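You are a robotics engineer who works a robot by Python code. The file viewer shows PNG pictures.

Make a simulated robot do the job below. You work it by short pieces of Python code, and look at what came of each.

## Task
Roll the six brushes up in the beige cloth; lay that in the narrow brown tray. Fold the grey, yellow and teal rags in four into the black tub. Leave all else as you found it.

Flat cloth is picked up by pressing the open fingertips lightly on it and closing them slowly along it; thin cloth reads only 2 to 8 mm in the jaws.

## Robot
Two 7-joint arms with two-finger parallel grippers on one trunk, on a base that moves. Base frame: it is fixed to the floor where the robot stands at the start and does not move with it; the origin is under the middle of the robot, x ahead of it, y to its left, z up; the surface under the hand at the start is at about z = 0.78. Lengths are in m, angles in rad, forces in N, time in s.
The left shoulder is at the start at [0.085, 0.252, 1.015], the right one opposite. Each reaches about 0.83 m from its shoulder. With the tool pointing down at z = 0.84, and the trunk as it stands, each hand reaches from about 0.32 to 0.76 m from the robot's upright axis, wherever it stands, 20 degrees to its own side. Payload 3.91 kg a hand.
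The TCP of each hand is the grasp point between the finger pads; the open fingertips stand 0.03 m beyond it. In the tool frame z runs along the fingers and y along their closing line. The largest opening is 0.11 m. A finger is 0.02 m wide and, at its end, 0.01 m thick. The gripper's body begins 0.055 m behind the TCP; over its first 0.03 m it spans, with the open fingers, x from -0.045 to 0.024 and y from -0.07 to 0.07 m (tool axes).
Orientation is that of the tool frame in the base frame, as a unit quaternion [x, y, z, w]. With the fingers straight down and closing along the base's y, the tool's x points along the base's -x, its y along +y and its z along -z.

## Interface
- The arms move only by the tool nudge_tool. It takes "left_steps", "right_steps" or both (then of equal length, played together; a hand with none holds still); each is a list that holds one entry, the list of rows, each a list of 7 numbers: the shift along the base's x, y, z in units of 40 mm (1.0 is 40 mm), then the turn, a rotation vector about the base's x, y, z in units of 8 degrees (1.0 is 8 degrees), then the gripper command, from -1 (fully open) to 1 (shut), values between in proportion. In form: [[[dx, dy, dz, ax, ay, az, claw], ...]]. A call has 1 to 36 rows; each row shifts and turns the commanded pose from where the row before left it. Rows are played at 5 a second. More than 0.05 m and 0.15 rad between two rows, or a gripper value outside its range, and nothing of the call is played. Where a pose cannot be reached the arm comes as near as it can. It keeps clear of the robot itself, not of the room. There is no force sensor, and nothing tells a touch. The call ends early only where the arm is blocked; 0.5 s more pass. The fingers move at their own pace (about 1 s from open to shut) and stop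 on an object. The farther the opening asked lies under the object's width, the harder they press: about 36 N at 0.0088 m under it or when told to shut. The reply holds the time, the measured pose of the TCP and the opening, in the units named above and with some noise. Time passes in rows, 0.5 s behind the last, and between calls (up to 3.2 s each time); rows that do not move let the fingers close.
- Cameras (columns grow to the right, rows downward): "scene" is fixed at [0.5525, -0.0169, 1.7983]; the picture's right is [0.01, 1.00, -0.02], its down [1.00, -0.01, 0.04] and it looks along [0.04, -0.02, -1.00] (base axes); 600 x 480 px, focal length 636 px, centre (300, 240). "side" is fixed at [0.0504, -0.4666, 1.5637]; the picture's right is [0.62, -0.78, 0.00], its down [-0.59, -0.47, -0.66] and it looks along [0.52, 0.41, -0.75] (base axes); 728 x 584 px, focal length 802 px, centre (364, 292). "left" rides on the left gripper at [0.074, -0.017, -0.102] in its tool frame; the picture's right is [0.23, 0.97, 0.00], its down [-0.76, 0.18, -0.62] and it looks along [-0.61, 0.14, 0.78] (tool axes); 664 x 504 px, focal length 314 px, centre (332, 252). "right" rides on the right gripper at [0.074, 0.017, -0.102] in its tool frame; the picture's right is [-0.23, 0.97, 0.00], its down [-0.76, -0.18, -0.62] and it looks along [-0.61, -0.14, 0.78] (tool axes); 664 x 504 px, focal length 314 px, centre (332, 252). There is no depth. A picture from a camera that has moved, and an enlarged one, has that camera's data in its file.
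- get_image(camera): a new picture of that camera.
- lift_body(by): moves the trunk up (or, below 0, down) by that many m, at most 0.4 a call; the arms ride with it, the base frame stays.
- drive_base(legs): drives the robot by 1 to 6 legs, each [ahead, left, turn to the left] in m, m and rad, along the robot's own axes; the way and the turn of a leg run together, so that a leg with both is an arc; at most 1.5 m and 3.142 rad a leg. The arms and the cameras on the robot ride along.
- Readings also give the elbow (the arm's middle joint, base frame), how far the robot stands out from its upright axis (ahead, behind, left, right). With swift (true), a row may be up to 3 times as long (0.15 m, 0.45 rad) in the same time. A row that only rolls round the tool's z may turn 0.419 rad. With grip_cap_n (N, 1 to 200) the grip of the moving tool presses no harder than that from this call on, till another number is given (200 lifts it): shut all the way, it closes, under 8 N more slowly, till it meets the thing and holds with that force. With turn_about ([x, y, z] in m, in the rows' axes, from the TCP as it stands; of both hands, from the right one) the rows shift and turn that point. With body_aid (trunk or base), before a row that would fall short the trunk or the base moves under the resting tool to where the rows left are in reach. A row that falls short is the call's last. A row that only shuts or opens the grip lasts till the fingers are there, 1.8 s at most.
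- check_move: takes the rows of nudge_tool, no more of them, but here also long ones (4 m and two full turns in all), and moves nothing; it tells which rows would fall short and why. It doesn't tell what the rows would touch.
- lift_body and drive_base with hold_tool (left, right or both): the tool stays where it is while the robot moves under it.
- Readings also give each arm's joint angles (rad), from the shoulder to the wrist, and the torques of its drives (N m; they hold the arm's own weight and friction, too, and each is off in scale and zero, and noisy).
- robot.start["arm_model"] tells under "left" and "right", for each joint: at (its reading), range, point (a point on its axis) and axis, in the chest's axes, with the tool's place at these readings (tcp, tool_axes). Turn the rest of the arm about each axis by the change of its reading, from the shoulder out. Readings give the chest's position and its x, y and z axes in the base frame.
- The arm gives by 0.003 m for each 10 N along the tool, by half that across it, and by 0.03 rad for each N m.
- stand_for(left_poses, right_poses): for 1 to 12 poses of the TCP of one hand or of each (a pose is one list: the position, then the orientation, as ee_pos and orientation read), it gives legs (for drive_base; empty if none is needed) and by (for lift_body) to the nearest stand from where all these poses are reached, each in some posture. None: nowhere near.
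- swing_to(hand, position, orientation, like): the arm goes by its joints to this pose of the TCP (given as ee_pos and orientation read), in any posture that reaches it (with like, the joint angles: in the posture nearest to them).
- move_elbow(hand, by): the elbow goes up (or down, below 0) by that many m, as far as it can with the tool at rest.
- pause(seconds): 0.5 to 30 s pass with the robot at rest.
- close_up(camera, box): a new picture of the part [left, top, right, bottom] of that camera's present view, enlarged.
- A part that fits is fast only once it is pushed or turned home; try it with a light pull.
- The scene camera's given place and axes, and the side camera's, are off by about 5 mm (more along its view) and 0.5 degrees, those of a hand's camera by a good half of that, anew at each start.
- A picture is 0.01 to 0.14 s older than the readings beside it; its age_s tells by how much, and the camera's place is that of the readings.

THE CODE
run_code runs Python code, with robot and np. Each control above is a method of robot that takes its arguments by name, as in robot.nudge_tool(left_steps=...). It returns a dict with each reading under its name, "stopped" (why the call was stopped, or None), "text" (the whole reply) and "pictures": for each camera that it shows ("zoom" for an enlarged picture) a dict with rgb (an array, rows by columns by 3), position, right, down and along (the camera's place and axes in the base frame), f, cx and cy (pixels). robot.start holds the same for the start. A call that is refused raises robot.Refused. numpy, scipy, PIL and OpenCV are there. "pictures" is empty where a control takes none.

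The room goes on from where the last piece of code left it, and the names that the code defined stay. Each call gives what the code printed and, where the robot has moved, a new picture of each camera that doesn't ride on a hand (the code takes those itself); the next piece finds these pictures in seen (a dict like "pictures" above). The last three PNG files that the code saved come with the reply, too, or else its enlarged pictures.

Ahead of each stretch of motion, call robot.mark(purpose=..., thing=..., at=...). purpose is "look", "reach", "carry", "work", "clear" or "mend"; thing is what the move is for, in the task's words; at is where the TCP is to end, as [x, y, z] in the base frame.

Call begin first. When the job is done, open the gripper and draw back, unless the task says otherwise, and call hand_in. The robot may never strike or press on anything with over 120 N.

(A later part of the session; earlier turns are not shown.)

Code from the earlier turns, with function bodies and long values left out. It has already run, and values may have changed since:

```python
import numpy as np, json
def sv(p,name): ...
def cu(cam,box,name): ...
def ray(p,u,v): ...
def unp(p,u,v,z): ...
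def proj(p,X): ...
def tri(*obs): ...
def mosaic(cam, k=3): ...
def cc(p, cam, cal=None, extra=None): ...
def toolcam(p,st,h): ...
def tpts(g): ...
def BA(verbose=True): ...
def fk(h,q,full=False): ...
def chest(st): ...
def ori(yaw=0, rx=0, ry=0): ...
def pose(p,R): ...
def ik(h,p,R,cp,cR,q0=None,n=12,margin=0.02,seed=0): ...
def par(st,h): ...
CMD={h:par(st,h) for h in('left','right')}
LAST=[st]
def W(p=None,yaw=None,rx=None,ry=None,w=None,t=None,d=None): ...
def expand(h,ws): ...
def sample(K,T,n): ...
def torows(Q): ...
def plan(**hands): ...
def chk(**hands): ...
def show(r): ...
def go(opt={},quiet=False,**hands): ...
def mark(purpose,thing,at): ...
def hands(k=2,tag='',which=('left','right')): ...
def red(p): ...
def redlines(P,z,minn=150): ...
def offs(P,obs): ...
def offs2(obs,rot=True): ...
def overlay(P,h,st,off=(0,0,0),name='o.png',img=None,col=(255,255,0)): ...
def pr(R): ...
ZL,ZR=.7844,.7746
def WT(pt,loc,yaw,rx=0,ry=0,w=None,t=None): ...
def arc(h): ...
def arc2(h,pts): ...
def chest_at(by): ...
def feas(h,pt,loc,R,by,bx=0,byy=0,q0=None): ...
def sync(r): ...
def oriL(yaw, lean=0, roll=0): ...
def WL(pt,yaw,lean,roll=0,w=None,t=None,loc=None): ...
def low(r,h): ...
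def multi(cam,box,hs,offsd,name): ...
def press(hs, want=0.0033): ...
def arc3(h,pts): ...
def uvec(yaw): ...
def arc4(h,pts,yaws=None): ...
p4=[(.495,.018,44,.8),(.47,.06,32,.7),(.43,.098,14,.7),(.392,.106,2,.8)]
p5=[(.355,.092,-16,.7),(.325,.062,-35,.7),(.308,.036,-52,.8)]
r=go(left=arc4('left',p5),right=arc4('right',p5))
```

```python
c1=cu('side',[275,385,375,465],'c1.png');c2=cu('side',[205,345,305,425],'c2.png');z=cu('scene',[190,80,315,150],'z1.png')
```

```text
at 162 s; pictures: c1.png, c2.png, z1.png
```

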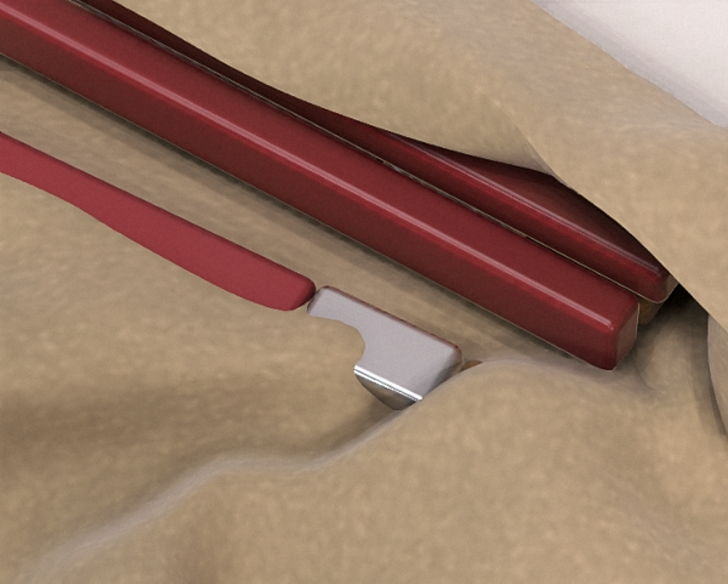

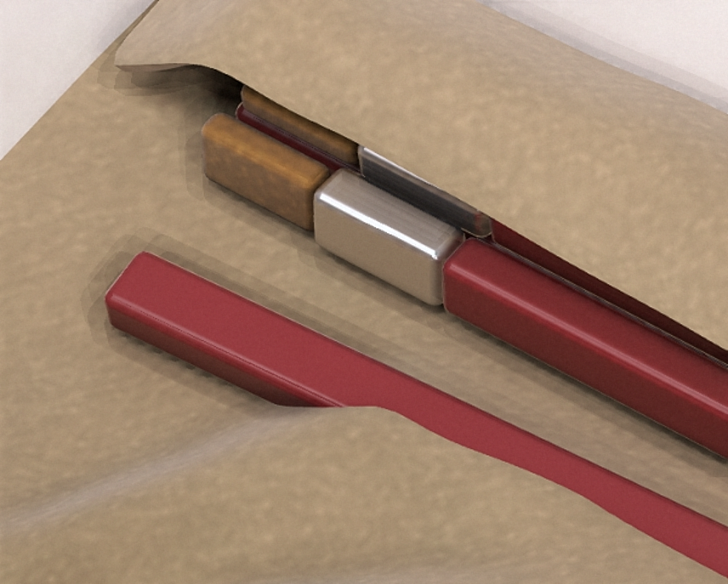

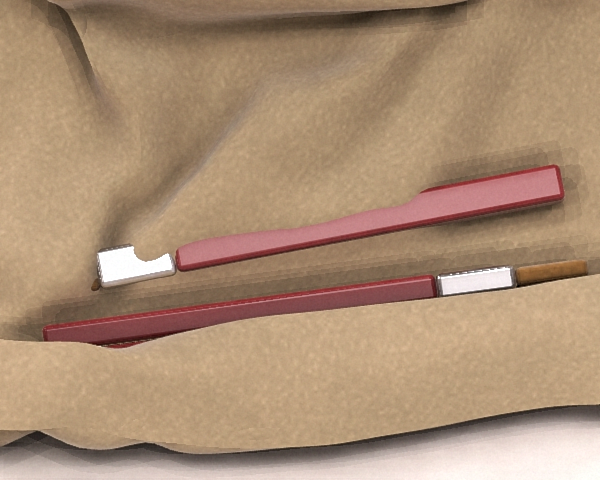

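```python
Z=cc(z,'scene');e0=unp(Z,562,182,.788);e1=unp(Z,177,260,.788);dE=(e0-e1)/np.linalg.norm(e0-e1);aE=np.degrees(np.arctan2(dE[1],dE[0]));gE=e0-dE*.024
print(e0,e1,aE,gE,'A',unp(Z,436,277,.79),unp(Z,46,326,.79))
r1=arc4('right',[(.284,.022,-58,1.0)])+[W(t=.7),W(t=.7),W(t=1.9)]
l1=arc4('left',[(.30,.022,-58,1.0)])+[W(d=[0,.015,0],w=.038,t=.7),WL([.29,.016,.83],-14,-42,t=.7),W([gE[0]+.001,gE[1]-.001,.845],yaw=aE-180,rx=0,ry=0,w=.022,t=1.9)]
r=chk(left=l1,right=r1)
assert 'every row' in r['text']
mark('mend','brush',[gE[0],gE[1],.817])
r=go(left=l1,right=r1)
H=hands(1,which=['left']);z=cu('scene',[160,20,350,180],'z3.png')
```

```text
[0.372  0.0009 0.788 ] [ 0.3958 -0.1261  0.788 ] 100.61580552419176 [ 0.3764 -0.0227  0.788 ] A [ 0.4028 -0.0409  0.79  ] [ 0.4171 -0.1693  0.79  ]
29 rows: every row is in reach
left [ 0.3768 -0.0239  0.8449] ang [-79.4  -0.2   0.1] w 0.0219 err mm [-0.6 -0.2 -0.1] deg [-0.2  0.1 -0.1] tq [20.98, -1.06, 8.97, -1.81, -0.13, 0.09, 0.06]
right [ 0.2507 -0.1682  0.8063] ang [ -0.1   0.1 -57.9] w 0.0024 err mm [ 0.2 -0.2  0.5] deg [0.1 0.1 0.1] tq [12.27, 0.48, 5.14, 5.53, -0.91, -0.17, -0.27]
t 168.1 stopped None chest [-0.0813, -0.0001, 1.1396]
at 168 s; pictures: scene, side, left.png, z3.png
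```

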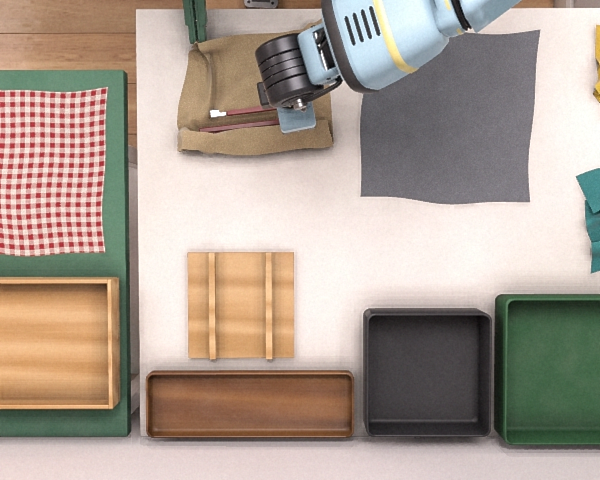

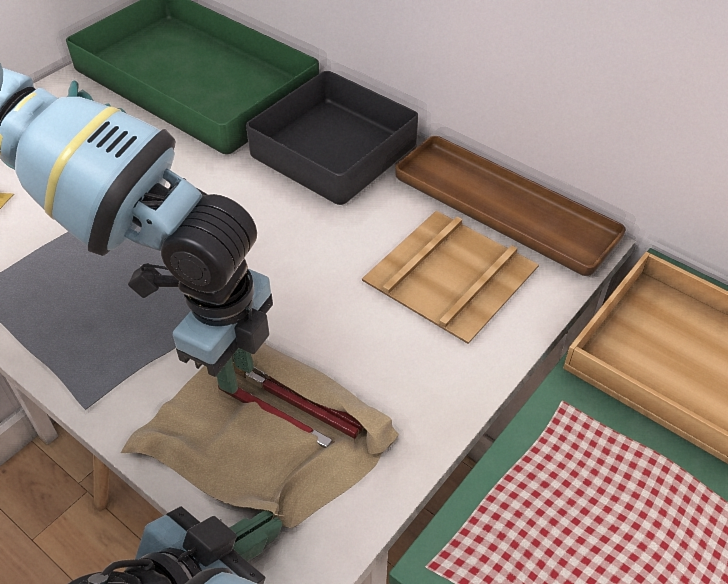

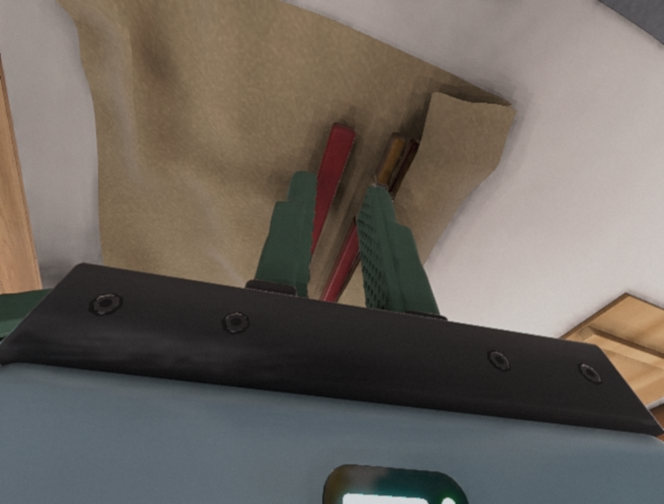

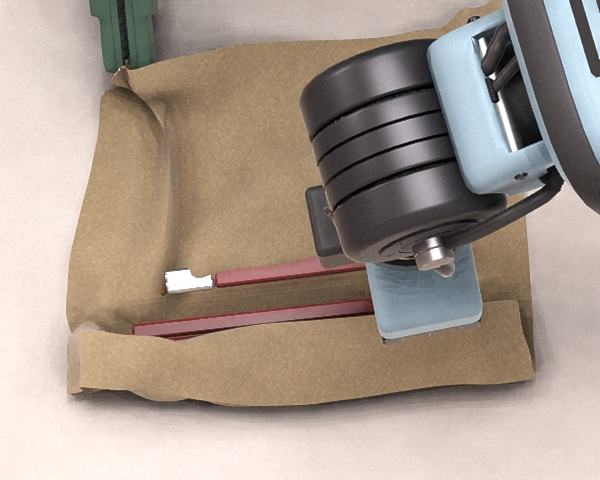

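```python
Z=cc(z,'scene');PL=cc(H['left'],'left')
j=unp(Z,217,280,.788);e0=unp(PL,344,127,.793);k=unp(PL,329,176,.793);print(j,e0,k,'A',unp(PL,398,135,.796))
e0t=e0+[0,.002,0];dE=(e0t-j);dE[2]=0;dE/=np.linalg.norm(dE);aE=np.degrees(np.arctan2(dE[1],dE[0]));gE=e0-dE*.021;print(aE,gE)
l1=[W([gE[0],gE[1],.835],yaw=aE-180,t=.5),W([None,None,.8182],t=.6),W(t=.2),W(w=0.003,t=.6),W(t=.2),W(d=[.002,0,.012],t=.8)]
r=go(left=l1)
c=cu('side',[200,350,420,510],'c.png');H=hands(1,which=['left','right'])
```

```text
[ 0.3866 -0.1252  0.788 ] [ 0.3691 -0.0008  0.793 ] [ 0.3724 -0.026   0.793 ] A [0.3929 0.0067 0.796 ]
97.91487082611451 [ 0.372  -0.0216  0.793 ]
left [ 0.3734 -0.0217  0.8301] ang [-82.   -0.2  -0. ] w 0.0122 err mm [-0.6 -0.1 -0.1] deg [-0.2 -0.   0.1] tq [21.24, -1.13, 9.47, -1.87, -0.1, 0.03, 0.01]
right [ 0.2508 -0.1681  0.8063] ang [ -0.1   0.1 -57.9] w 0.0024 err mm [ 0.3 -0.1  0.5] deg [0.1 0.1 0.1] tq [11.75, 0.6, 5.63, 5.62, -0.81, -0.23, -0.21]
t 172.0 stopped None chest [-0.0812, 0.0001, 1.1396]
at 172 s; pictures: scene, side, c.png, left.png, right.png
```

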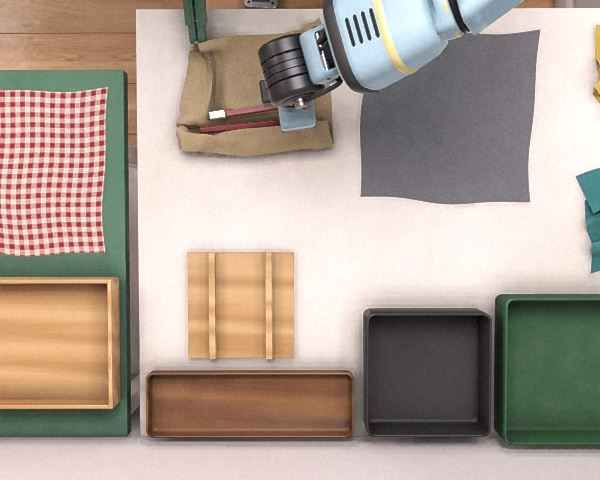

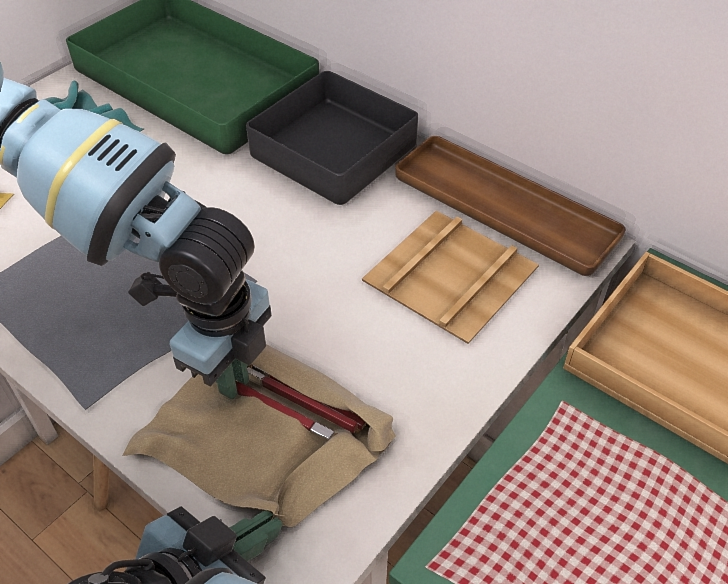

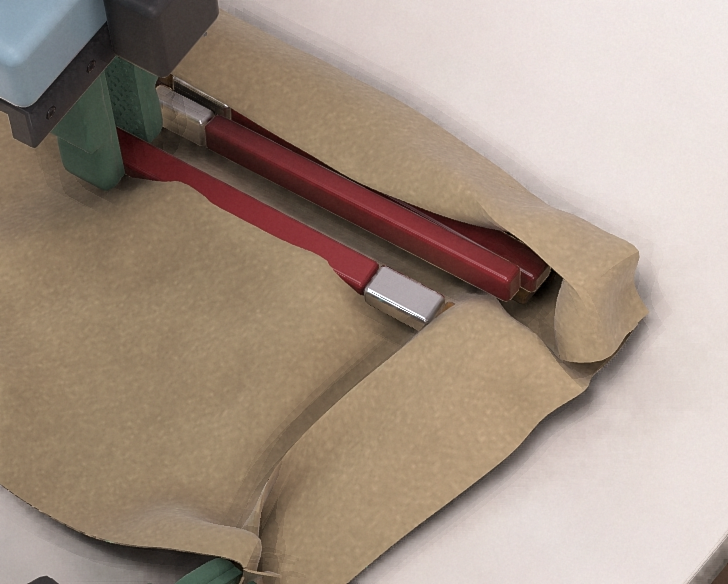

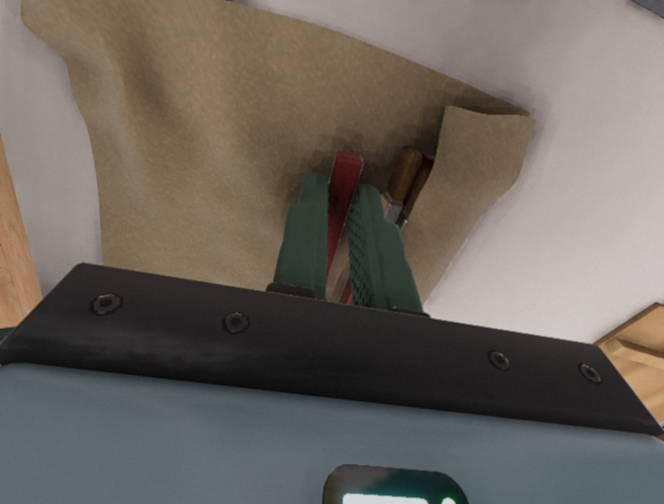

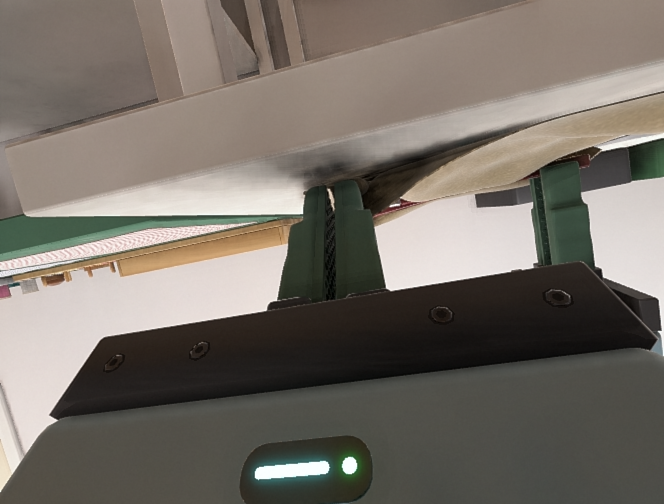

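```python
tipE=np.array([.374,-.0216,.8002])
def WE(tip,rot,t=None,yaw=aE-180,w=None,pitch=0):
    R=oriL(yaw,pitch,rot);k=pr(R);k['yaw']+=360*np.round((yaw-k['yaw'])/360);return W(np.array(tip)-R.apply([0,0,.03]),**k,t=t,w=w)
for s in(-30,30):print(s,oriL(aE-180,0,s).apply([0,0,1]))
l1=[WE(tipE+[.003,0,.008],-12,t=.6),WE(tipE+[.012,.006,.014],-32,t=.9)]
r=chk(left=l1)
```

```text
-30 [-0.4952 -0.0689 -0.866 ]
30 [ 0.4952  0.0689 -0.866 ]
8 rows: every row is in reach
at 172 s; pictures: scene, side
```

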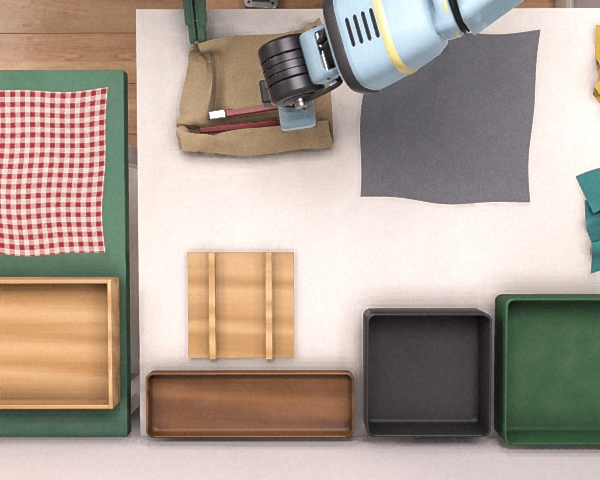

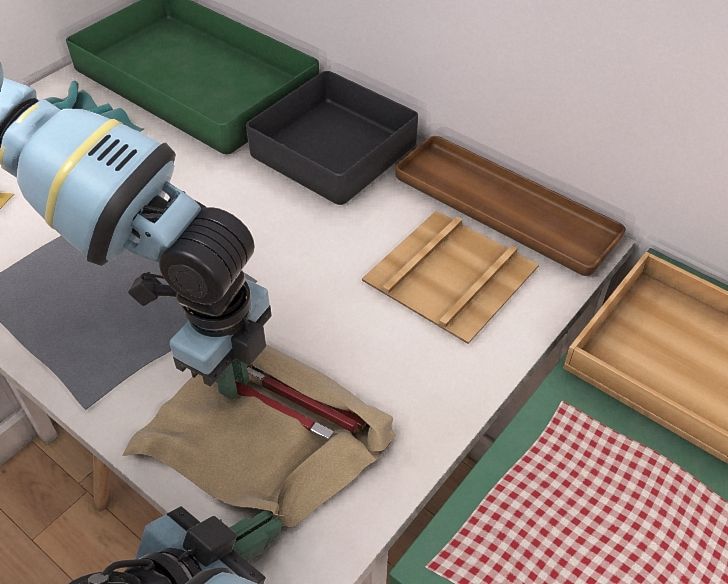

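```python
l1=[WE(tipE+[.003,0,.008],12,t=.6,pitch=2),WE(tipE+[.011,.008,.014],32,t=.9,pitch=4)]
r=chk(left=l1);assert 'every row' in r['text']
mark('mend','brush',l1[-1]['p'])
r=go(left=l1)
c=cu('side',[200,350,420,510],'c.png');z=cu('scene',[160,20,350,180],'z3.png')
```

```text
8 rows: every row is in reach
left [ 0.3693 -0.0181  0.8392] ang [-83.1   8.  -31.3] w 0.0122 err mm [-0.3 -0.2 -0.4] deg [-0.2 -0.1  0. ] tq [19.32, -0.29, 7.92, -2.3, -0.56, -0.2, 0.03]
right [ 0.2506 -0.1681  0.8063] ang [ -0.1   0.1 -57.9] w 0.0024 err mm [ 0.1 -0.1  0.5] deg [0.1 0.1 0.1] tq [12.32, 0.54, 5.69, 5.56, -0.83, -0.25, -0.25]
t 174.1 stopped None chest [-0.0813, -0.0, 1.1398]
at 175 s; pictures: scene, side, c.png, z3.png
```

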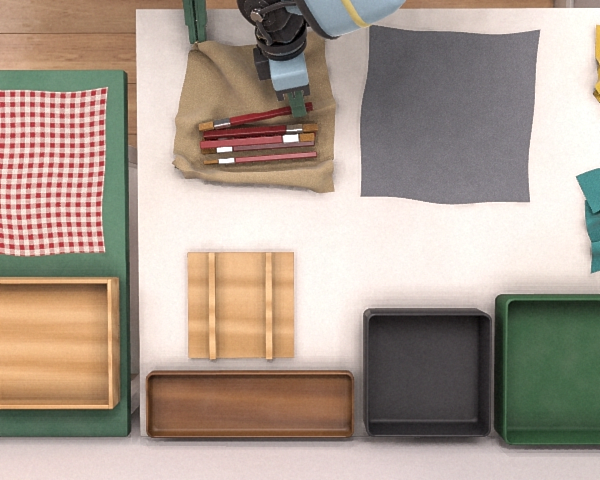

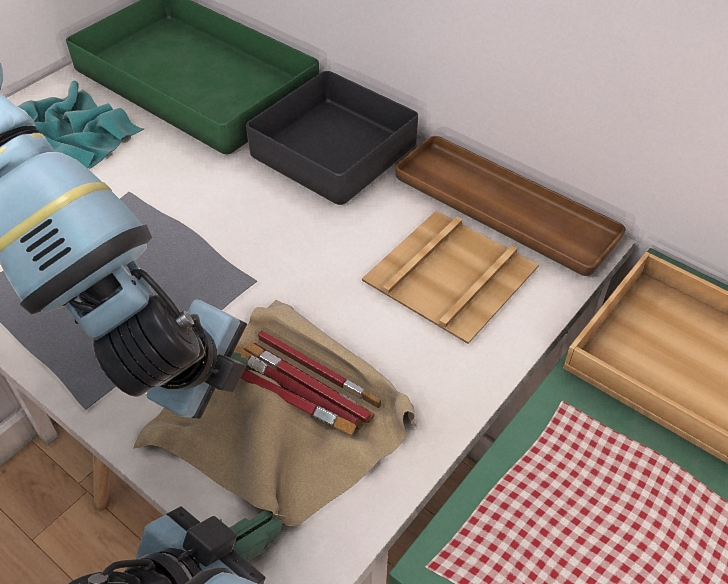

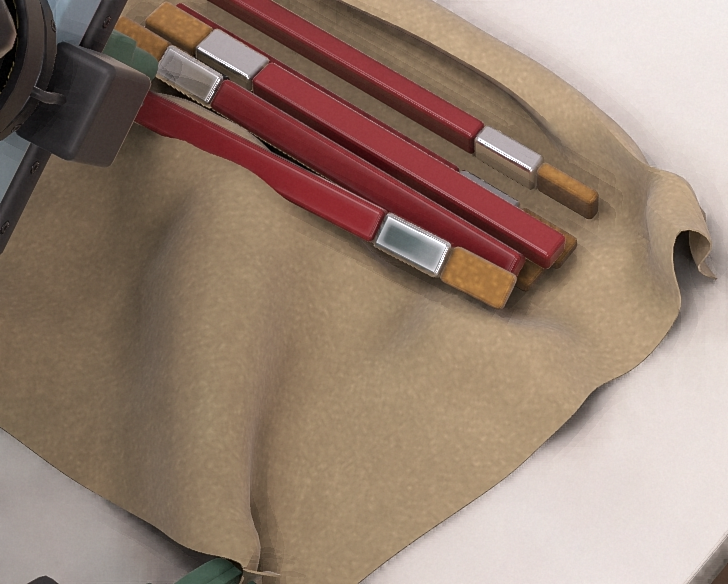

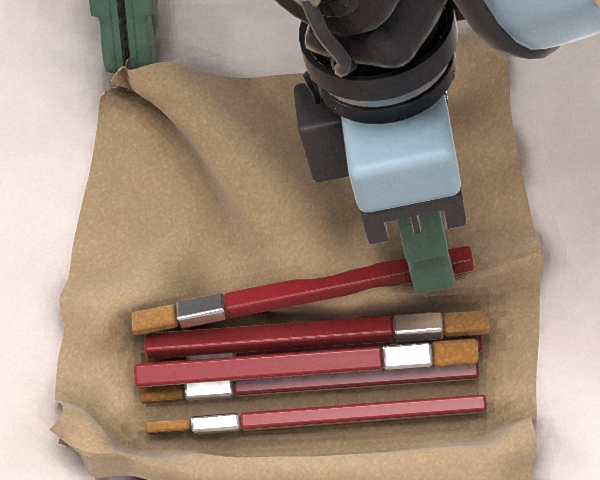

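```python
l1=[WE(tipE+[.004,.008,.013],58,t=1.2,pitch=2)]
r=chk(left=l1);assert 'every row' in r['text']
mark('mend','brush',l1[-1]['p'])
r=go(left=l1)
c=cu('side',[200,300,440,500],'c.png');z=cu('scene',[160,30,350,210],'z3.png');H=hands(1,which=['left'])
```

```text
6 rows: every row is in reach
left [ 0.3519 -0.0189  0.8292] ang [-85.8   8.8 -57.4] w 0.0122 err mm [-1.1 -0.8  0.1] deg [0.1 0.3 0. ] tq [17.57, -2.09, 8.64, -0.91, -0.71, -0.61, 0.0]
right [ 0.2508 -0.1684  0.8067] ang [ -0.1   0.1 -57.9] w 0.0024 err mm [ 0.3 -0.4  0.9] deg [0.1 0.1 0.1] tq [11.78, -0.37, 5.12, 5.09, -0.94, -0.14, -0.1]
t 176.3 stopped None chest [-0.0814, -0.0001, 1.1402]
at 176 s; pictures: scene, side, c.png, z3.png, left.png
```

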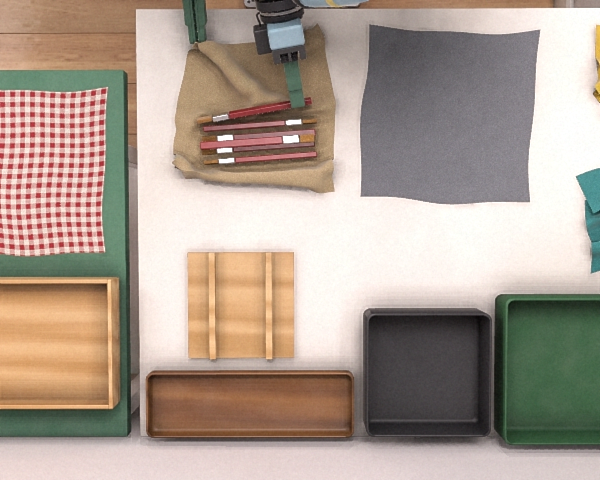

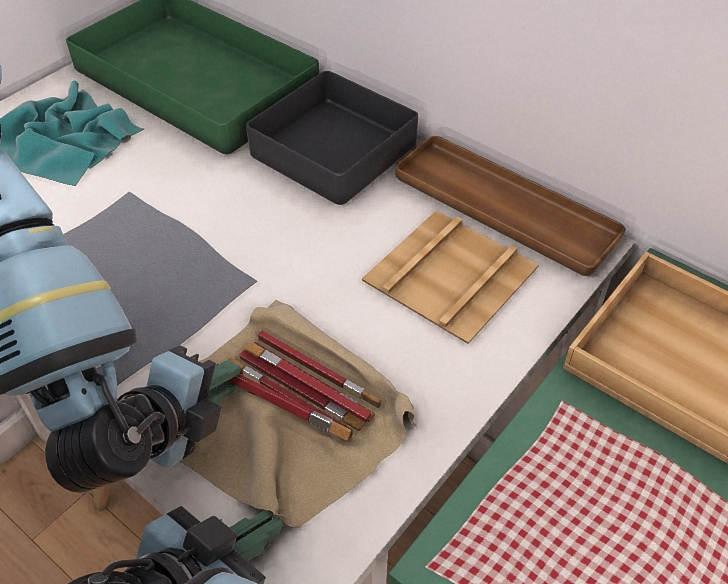

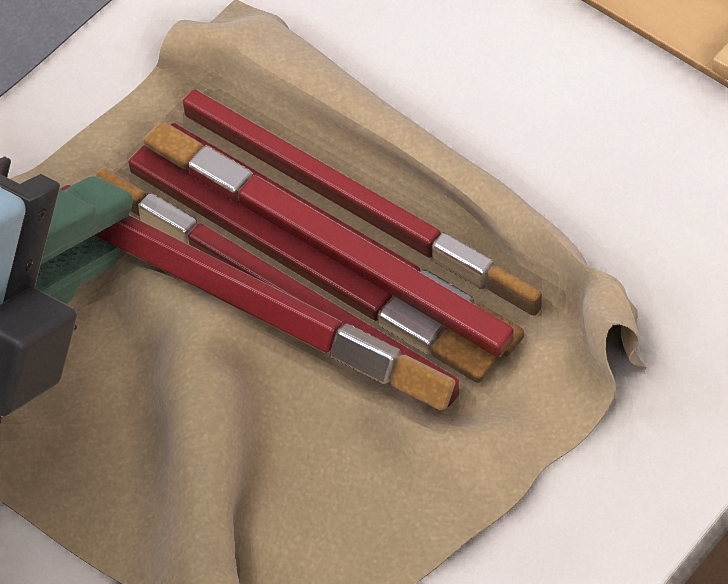

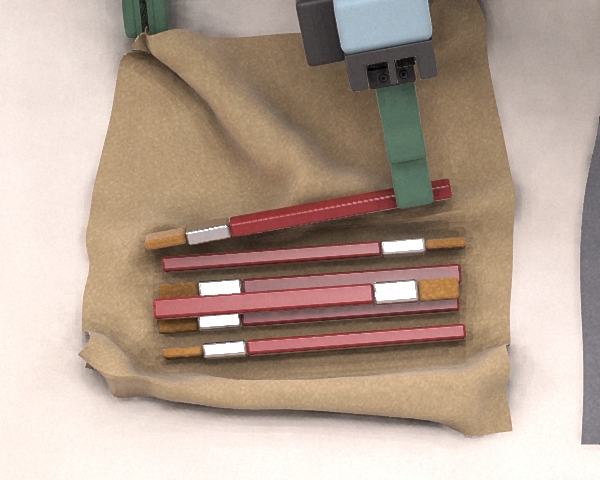

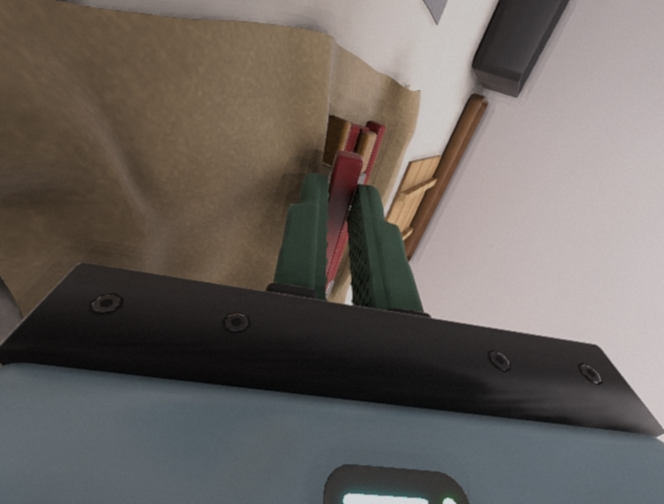

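```python
Z=cc(z,'scene')
for n,a_,b_,zz in(('A',(164,265),(465,243),.792),('n1',(160,290),(460,273),.788),('D',(154,309),(459,288),.795),('n2',(160,326),(458,305),.788),('F',(164,353),(465,330),.792)):
    p,q=unp(Z,*a_,zz),unp(Z,*b_,zz);print(n,p,q,(p+q)/2,np.degrees(np.arctan2(q[1]-p[1],q[0]-p[0])).round(1))
z1=cu('scene',[165,145,235,201],'z1.png');z2_=cu('scene',[280,145,350,201],'z2.png');c=cu('side',[365,380,435,440],'c.png')
```

```text
A [ 0.4119 -0.1619  0.792 ] [0.4014 0.0159 0.792 ] [ 0.4066 -0.073   0.792 ] 93.4
n1 [ 0.426  -0.1651  0.788 ] [0.4184 0.0128 0.788 ] [ 0.4222 -0.0762  0.788 ] 92.5
D [ 0.438  -0.1678  0.795 ] [0.4281 0.012  0.795 ] [ 0.4331 -0.0779  0.795 ] 93.2
n2 [ 0.4473 -0.1655  0.788 ] [0.4372 0.0114 0.788 ] [ 0.4423 -0.0771  0.788 ] 93.3
F [ 0.4637 -0.1628  0.792 ] [0.4525 0.0153 0.792 ] [ 0.4581 -0.0738  0.792 ] 93.6
at 176 s; pictures: z1.png, z2.png, c.png
```

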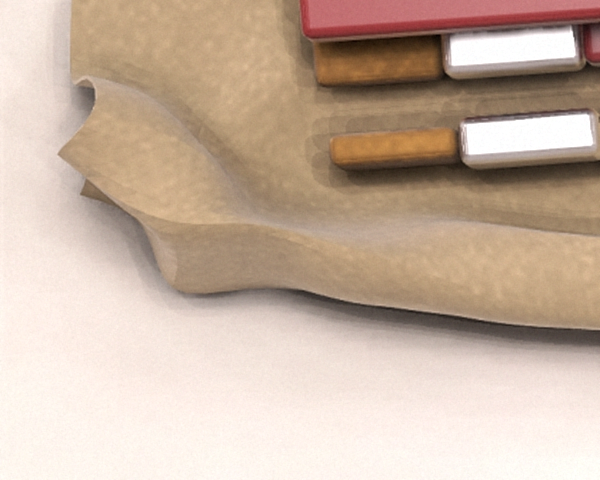

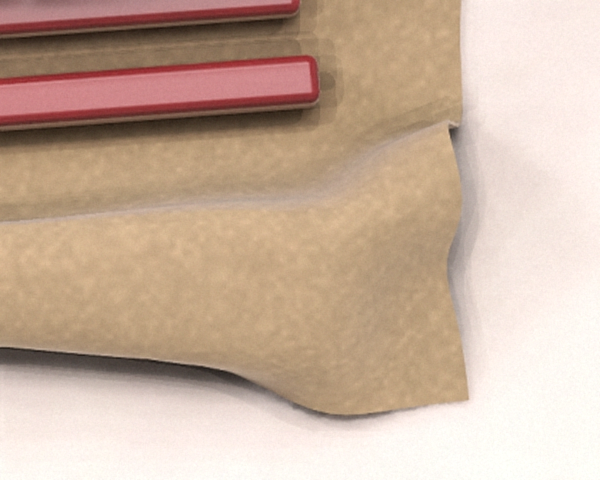

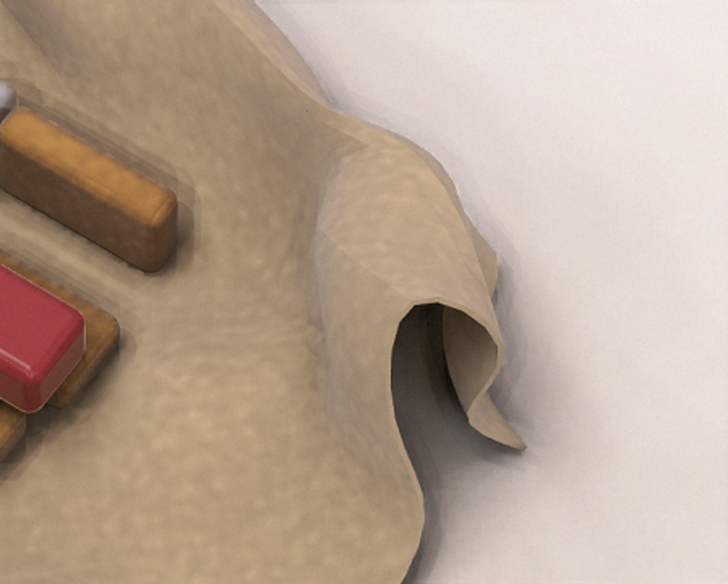

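```python
l1=[WE([.39,-.012,.826],35,t=.8,pitch=1,yaw=-83.5),WE([.4295,-.009,.816],0,t=1.3,yaw=-86.8)]
r=chk(left=l1);assert 'every row' in r['text']
mark('mend','brush',[.4295,-.009,.834])
r=go(left=l1)
c=cu('side',[235,320,405,456],'c.png');z=cu('scene',[160,30,350,210],'z3.png');H=hands(1,which=['left'])
```

```text
11 rows: every row is in reach
left [ 0.4287 -0.0093  0.8461] ang [-86.9   0.   -0.2] w 0.0122 err mm [-0.8 -0.3  0.1] deg [ 0.  -0.2 -0.1] tq [21.4, -2.93, 9.15, -1.3, -0.02, -0.03, 0.0]
right [ 0.2507 -0.1679  0.8063] ang [ -0.1   0.1 -57.9] w 0.0024 err mm [0.2 0.1 0.5] deg [0.1 0.1 0.1] tq [12.42, 0.1, 5.12, 5.33, -0.87, -0.27, -0.21]
t 178.8 stopped None chest [-0.0813, 0.0002, 1.1395]
at 179 s; pictures: scene, side, c.png, z3.png, left.png
```

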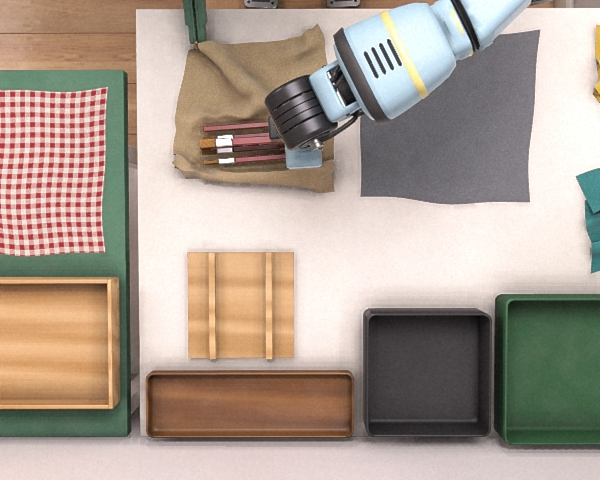

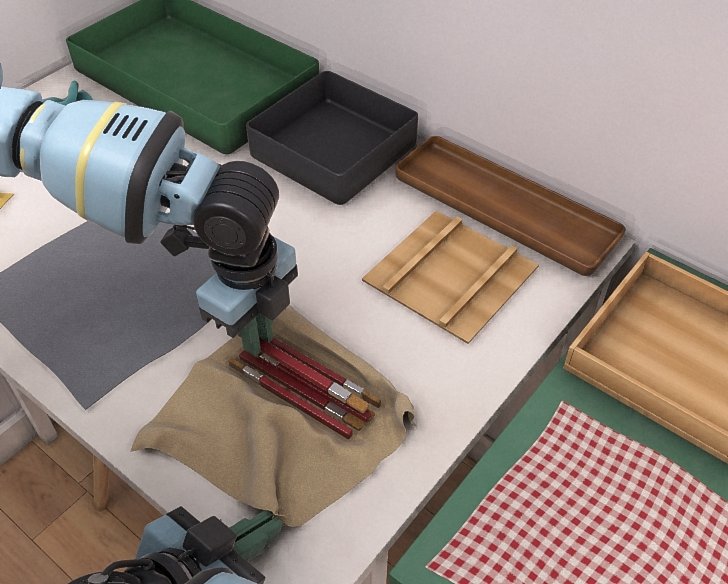

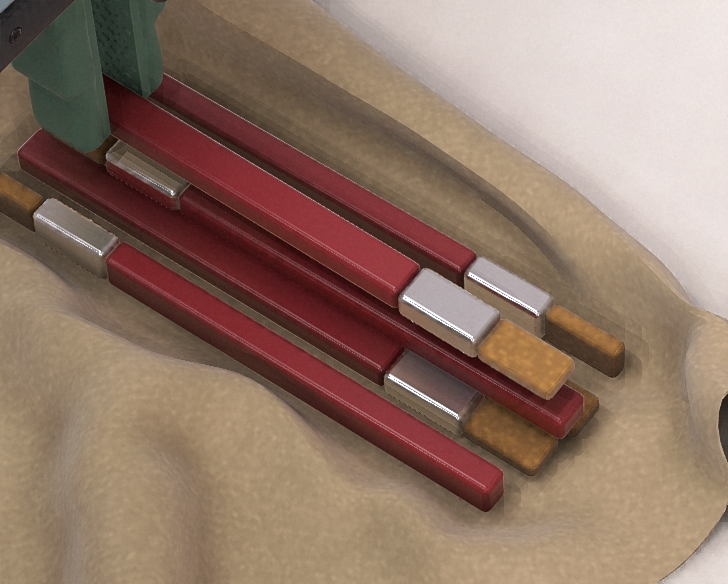

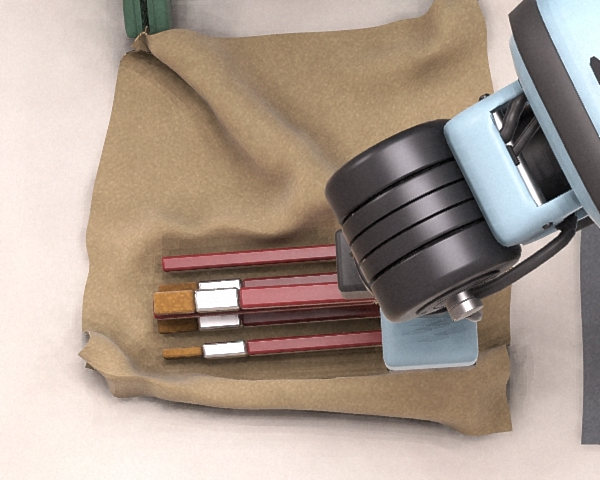

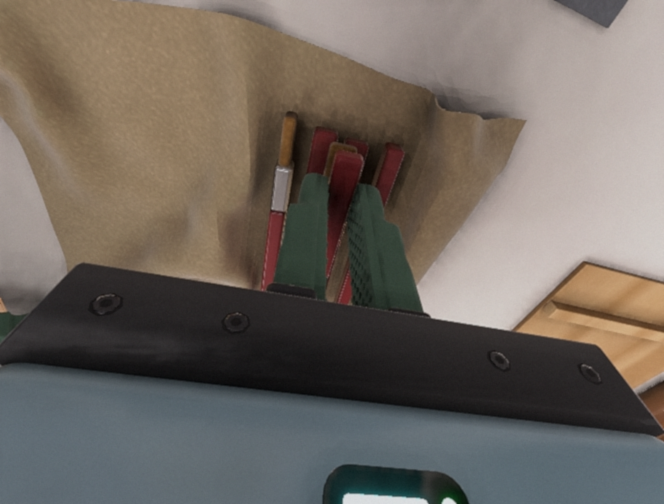

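```python
Z=cc(z,'scene');Cc=cc(c,'side')
Ej=tri((Z,239,297),(Cc,410,280));De=tri((Z,155,309),(Cc,571,408));print(Ej,De)
gap=Ej[0][2]-.007-De[0][2];print(gap);gap=float(np.clip(gap,.008,.015))
mark('mend','brush',[.43,-.009,.846-gap])
r=go(left=[W(d=[.0005,0,-gap+.0005],t=.7),W(t=.2),W(w=.02,t=.4),W(d=[0,-.004,.016],t=.5),W([.433,-.076,.85],w=.076,t=.9)])
z=cu('scene',[160,30,350,210],'z3.png');H=hands(1,which=['left'])
```

```text
(array([ 0.4341, -0.1156,  0.8146]), [0.0, 0.0]) (array([ 0.4382, -0.1669,  0.7968]), [0.0001, 0.0001])
0.010800000000000032
left [ 0.4326 -0.0763  0.8503] ang [-86.9  -0.1  -0.1] w 0.0759 err mm [-0.4 -0.3  0.3] deg [-0.1 -0.1 -0.1] tq [22.55, -2.31, 8.18, -1.03, -0.15, 0.09, 0.07]
right [ 0.2507 -0.1681  0.8063] ang [ -0.1   0.1 -57.9] w 0.0024 err mm [ 0.2 -0.1  0.5] deg [0.1 0.1 0.1] tq [13.0, 0.56, 5.66, 5.53, -0.91, -0.29, -0.15]
t 182.3 stopped None chest [-0.0811, 0.0001, 1.1392]
at 182 s; pictures: scene, side, z3.png, left.png
```

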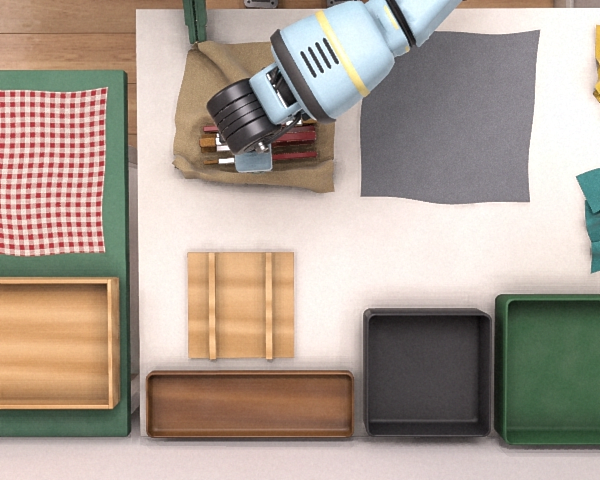

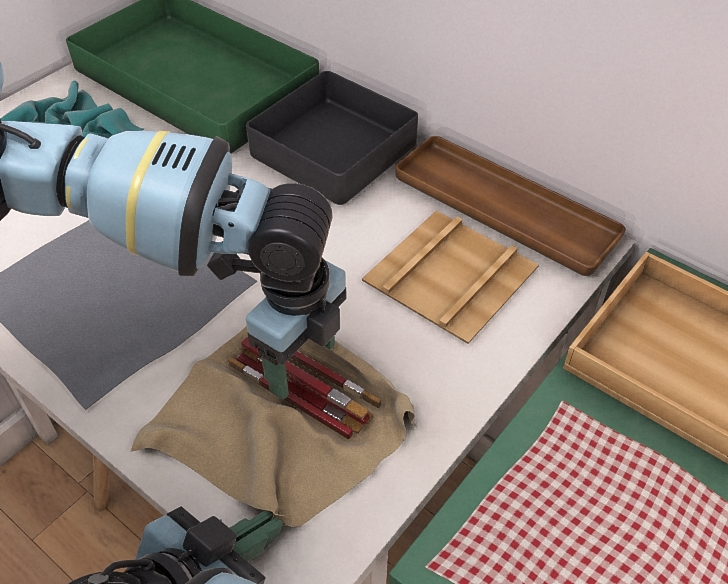

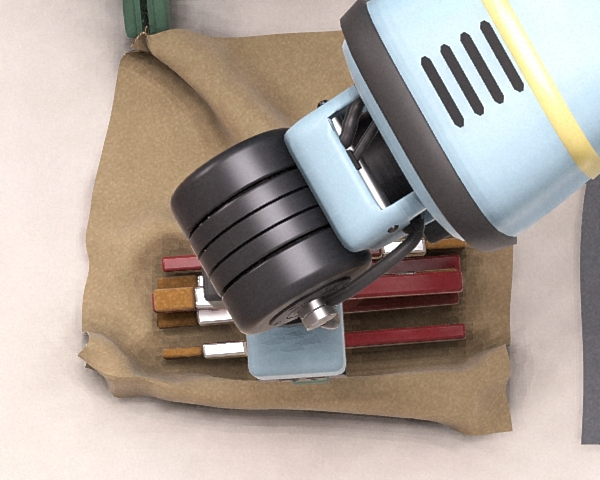

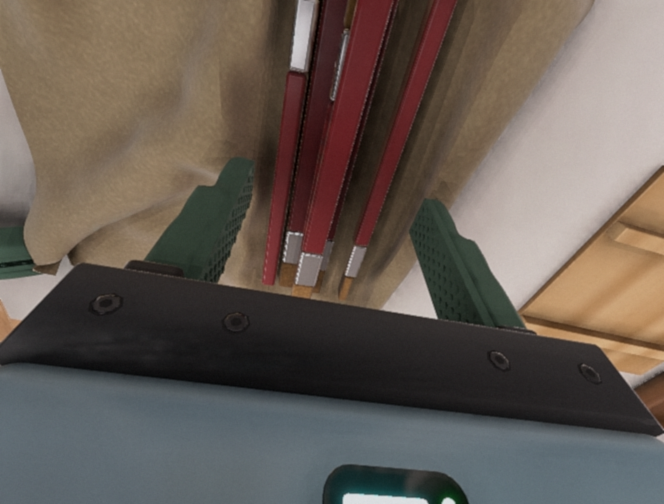

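```python
mark('mend','brushes',[.4225,-.076,.819])
r=go(opt=dict(grip_cap_n=8),left=[W([.4328,-.076,.83],w=.069,t=.5),W([None,None,.819],t=.5),W([.4228,-.0765,None],w=.036,t=1.8),W(t=.4)])
c=cu('side',[235,320,405,456],'c.png');z=cu('scene',[160,30,350,210],'z3.png');H=hands(1,which=['left'])
```

```text
left [ 0.4226 -0.0768  0.8194] ang [-86.8   0.   -0.2] w 0.0437 err mm [-0.2 -0.3  0.4] deg [ 0.  -0.2  0. ] tq [21.49, -3.4, 7.96, -1.1, -0.01, -0.02, 0.01]
right [ 0.2507 -0.1681  0.8063] ang [ -0.1   0.1 -57.9] w 0.0024 err mm [ 0.2 -0.1  0.5] deg [0.1 0.1 0.1] tq [12.33, 0.49, 5.19, 4.93, -0.88, -0.25, -0.18]
t 195.9 stopped None chest [-0.0812, 0.0, 1.1401]
at 198 s; pictures: scene, side, c.png, z3.png, left.png
```

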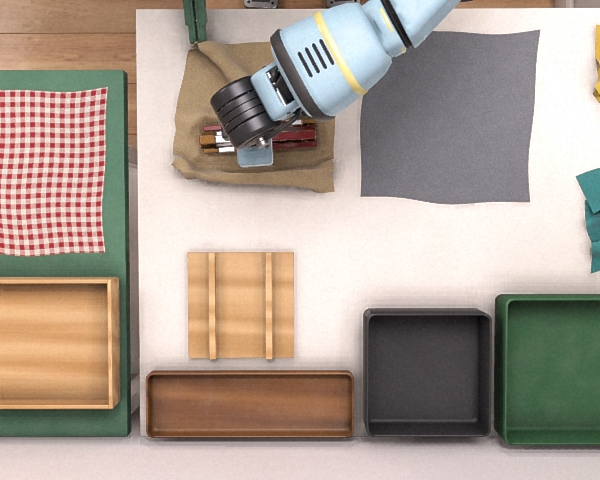

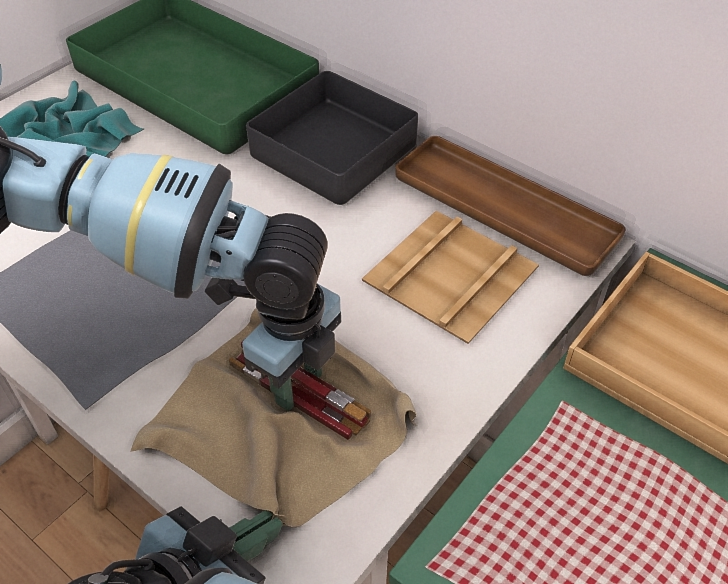

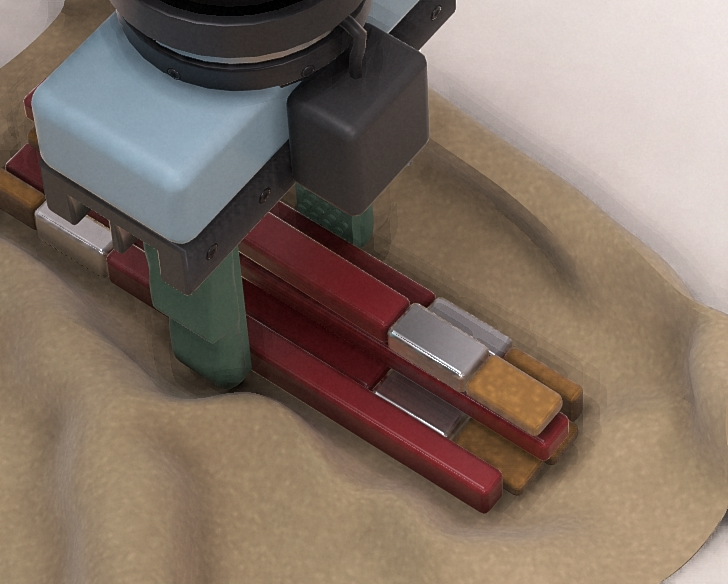

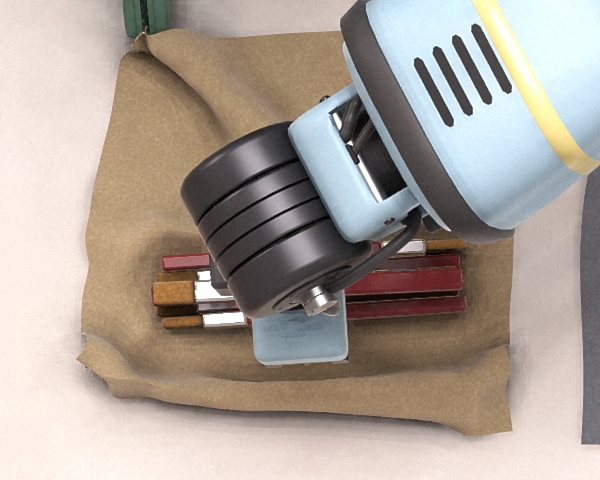

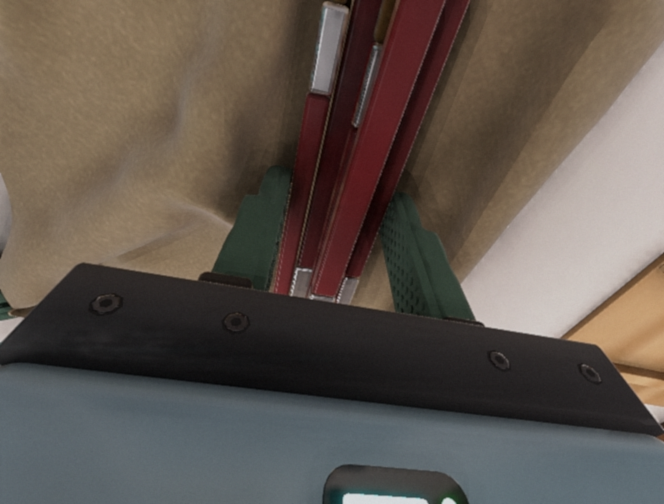

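```python
CMD['left'][6]=.042
mark('clear','brushes',[.425,-.06,.87])
l1=[W(w=.056,t=.5),W([.424,-.074,.852],t=.6),W([.44,-.01,.885],yaw=-45,w=.044,t=1.7)]
r1=[W(d=[0,-.016,0],w=.04,t=.7),WL([.275,-.19,.82],0,-45,t=.7),WL([.285,-.195,.84],0,-8,w=.044,t=1.4)]
r=chk(left=l1,right=r1);assert 'every row' in r['text']
r=go(opt=dict(grip_cap_n=200),left=l1,right=r1)
mark('reach','beige cloth',[.47,-.195,.868])
r=robot.drive_base(legs=[[.195,0,0]],hold_tool='left');LAST[0]=r;sync(r);show(r);print(r['robot x, y, heading'])
l1=[WL([.515,.012,ZL+.05],-8,45,w=.044,t=2.0)];r1=[WL([.50,-.19,ZR+.05],-4,45,w=.044,t=2.0)]
r=chk(left=l1,right=r1);assert 'every row' in r['text']
r=go(left=l1,right=r1)
H=hands(1);z=cu('scene',[160,20,350,210],'z3.png')
```

```text
16 rows: right hand would fall short: row 6, 7 (row 6: joint 4 at its end (1 is at the shoulder); short by 0.006 m and 0.017 rad; another posture of the arm reaches the last pose; with body_aid the robot looks for a place from which the rows are in reach)
Traceback (most recent call last):
  File "code87", line 6, in <module>
    r=chk(left=l1,right=r1);assert 'every row' in r['text']
                                   ^^^^^^^^^^^^^^^^^^^^^^^^
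AssertionError
at 199 s; pictures: scene, side
```

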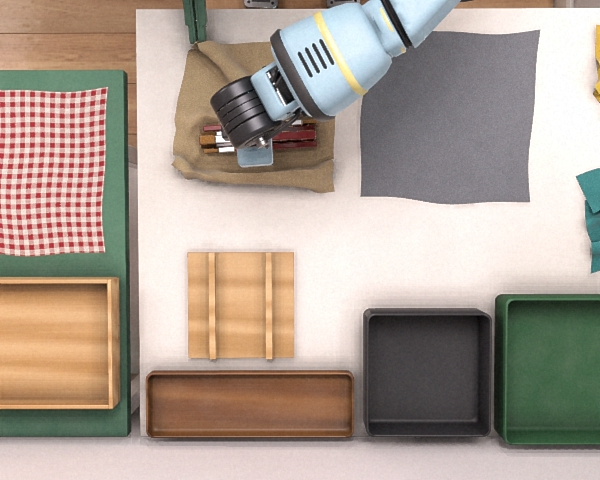

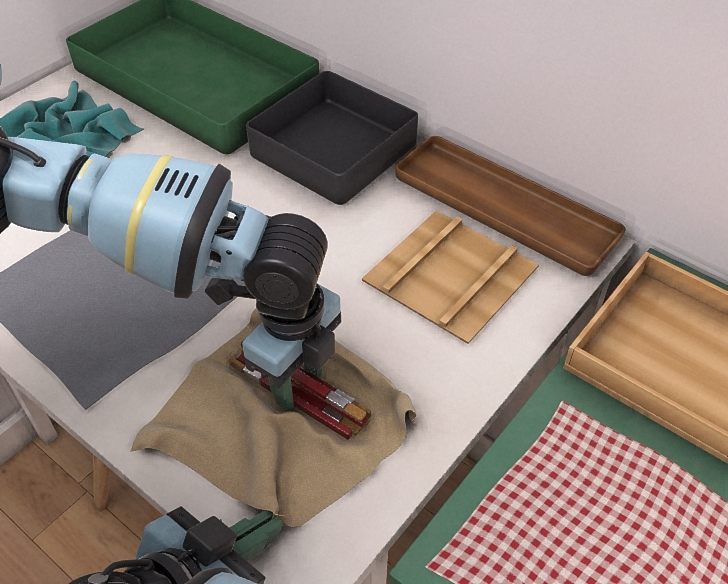

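```python
l1=[W(w=.056,t=.7),W([.424,-.074,.852],t=.7),W([.44,-.01,.885],yaw=-45,w=.044,t=1.7)]
r1=[W(d=[0,-.016,0],w=.04,t=.7),WL([.29,-.187,.815],0,-45,t=.7),WL([.305,-.195,.84],0,-5,w=.044,t=1.7)]
r=chk(left=l1,right=r1);assert 'every row' in r['text']
r=go(opt=dict(grip_cap_n=200),left=l1,right=r1)
mark('reach','beige cloth',[.49,-.195,.868])
r=robot.drive_base(legs=[[.195,0,0]],hold_tool='left');LAST[0]=r;sync(r);show(r);print(r['robot x, y, heading'])
l1=[WL([.515,.012,ZL+.05],-8,45,w=.044,t=2.0)];r1=[WL([.50,-.19,ZR+.05],-4,45,w=.044,t=2.0)]
r=chk(left=l1,right=r1);assert 'every row' in r['text']
r=go(left=l1,right=r1)
H=hands(1);z=cu('scene',[160,20,350,210],'z3.png')
```

```text
16 rows: every row is in reach
left [ 0.4402 -0.0105  0.8854] ang [-45.    0.    0.1] w 0.0437 err mm [ 0.2 -0.5  0.4] deg [ 0.   0.1 -0. ] tq [22.14, -2.42, 9.03, -1.74, -0.08, 0.0, -0.04]
right [ 0.3078 -0.1951  0.8708] ang [ 0.1  0.1 -4.8] w 0.0443 err mm [-0.5 -0.1  0.4] deg [0.1 0.2 0.1] tq [15.94, -1.54, 8.2, 1.5, -0.13, 0.0, -0.26]
t 204.7 stopped None chest [-0.0808, 0.0002, 1.1389]
left [ 0.439  -0.0104  0.8853] ang [-45.   -0.1   0.1] w 0.0437 err mm [0. 0. 0.] deg [-0. -0.  0.] tq [17.41, -1.98, 9.77, -0.94, -0.04, 0.07, -0.01]
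right [ 0.5022 -0.1956  0.8707] ang [ 0.1  0.1 -4.8] w 0.0443 err mm [0. 0. 0.] deg [-0. -0. -0.] tq [16.77, -0.76, 9.05, 1.77, -0.26, 0.12, -0.15]
t 209.4 stopped None chest [0.1123, -0.0001, 1.14]
[0.0672, -0.0026, 0.002]
11 rows: every row is in reach
left [0.5296 0.0092 0.8627] ang [-5.9  5.7 44.9] w 0.0437 err mm [ 0.2 -0.8  0.4] deg [-0.1  0.2 -0.1] tq [21.95, -2.25, 7.18, -1.0, 0.32, -0.42, 0.01]
right [ 0.5152 -0.1906  0.8525] ang [-2.7  2.6 45. ] w 0.0443 err mm [ 0.7  0.4 -0. ] deg [-0.   0.1  0.3] tq [20.82, -0.62, 8.08, 1.55, 0.47, -0.38, -0.24]
t 211.7 stopped None chest [0.1132, -0.0003, 1.1397]
at 212 s; pictures: scene, side, left.png, right.png, z3.png
```

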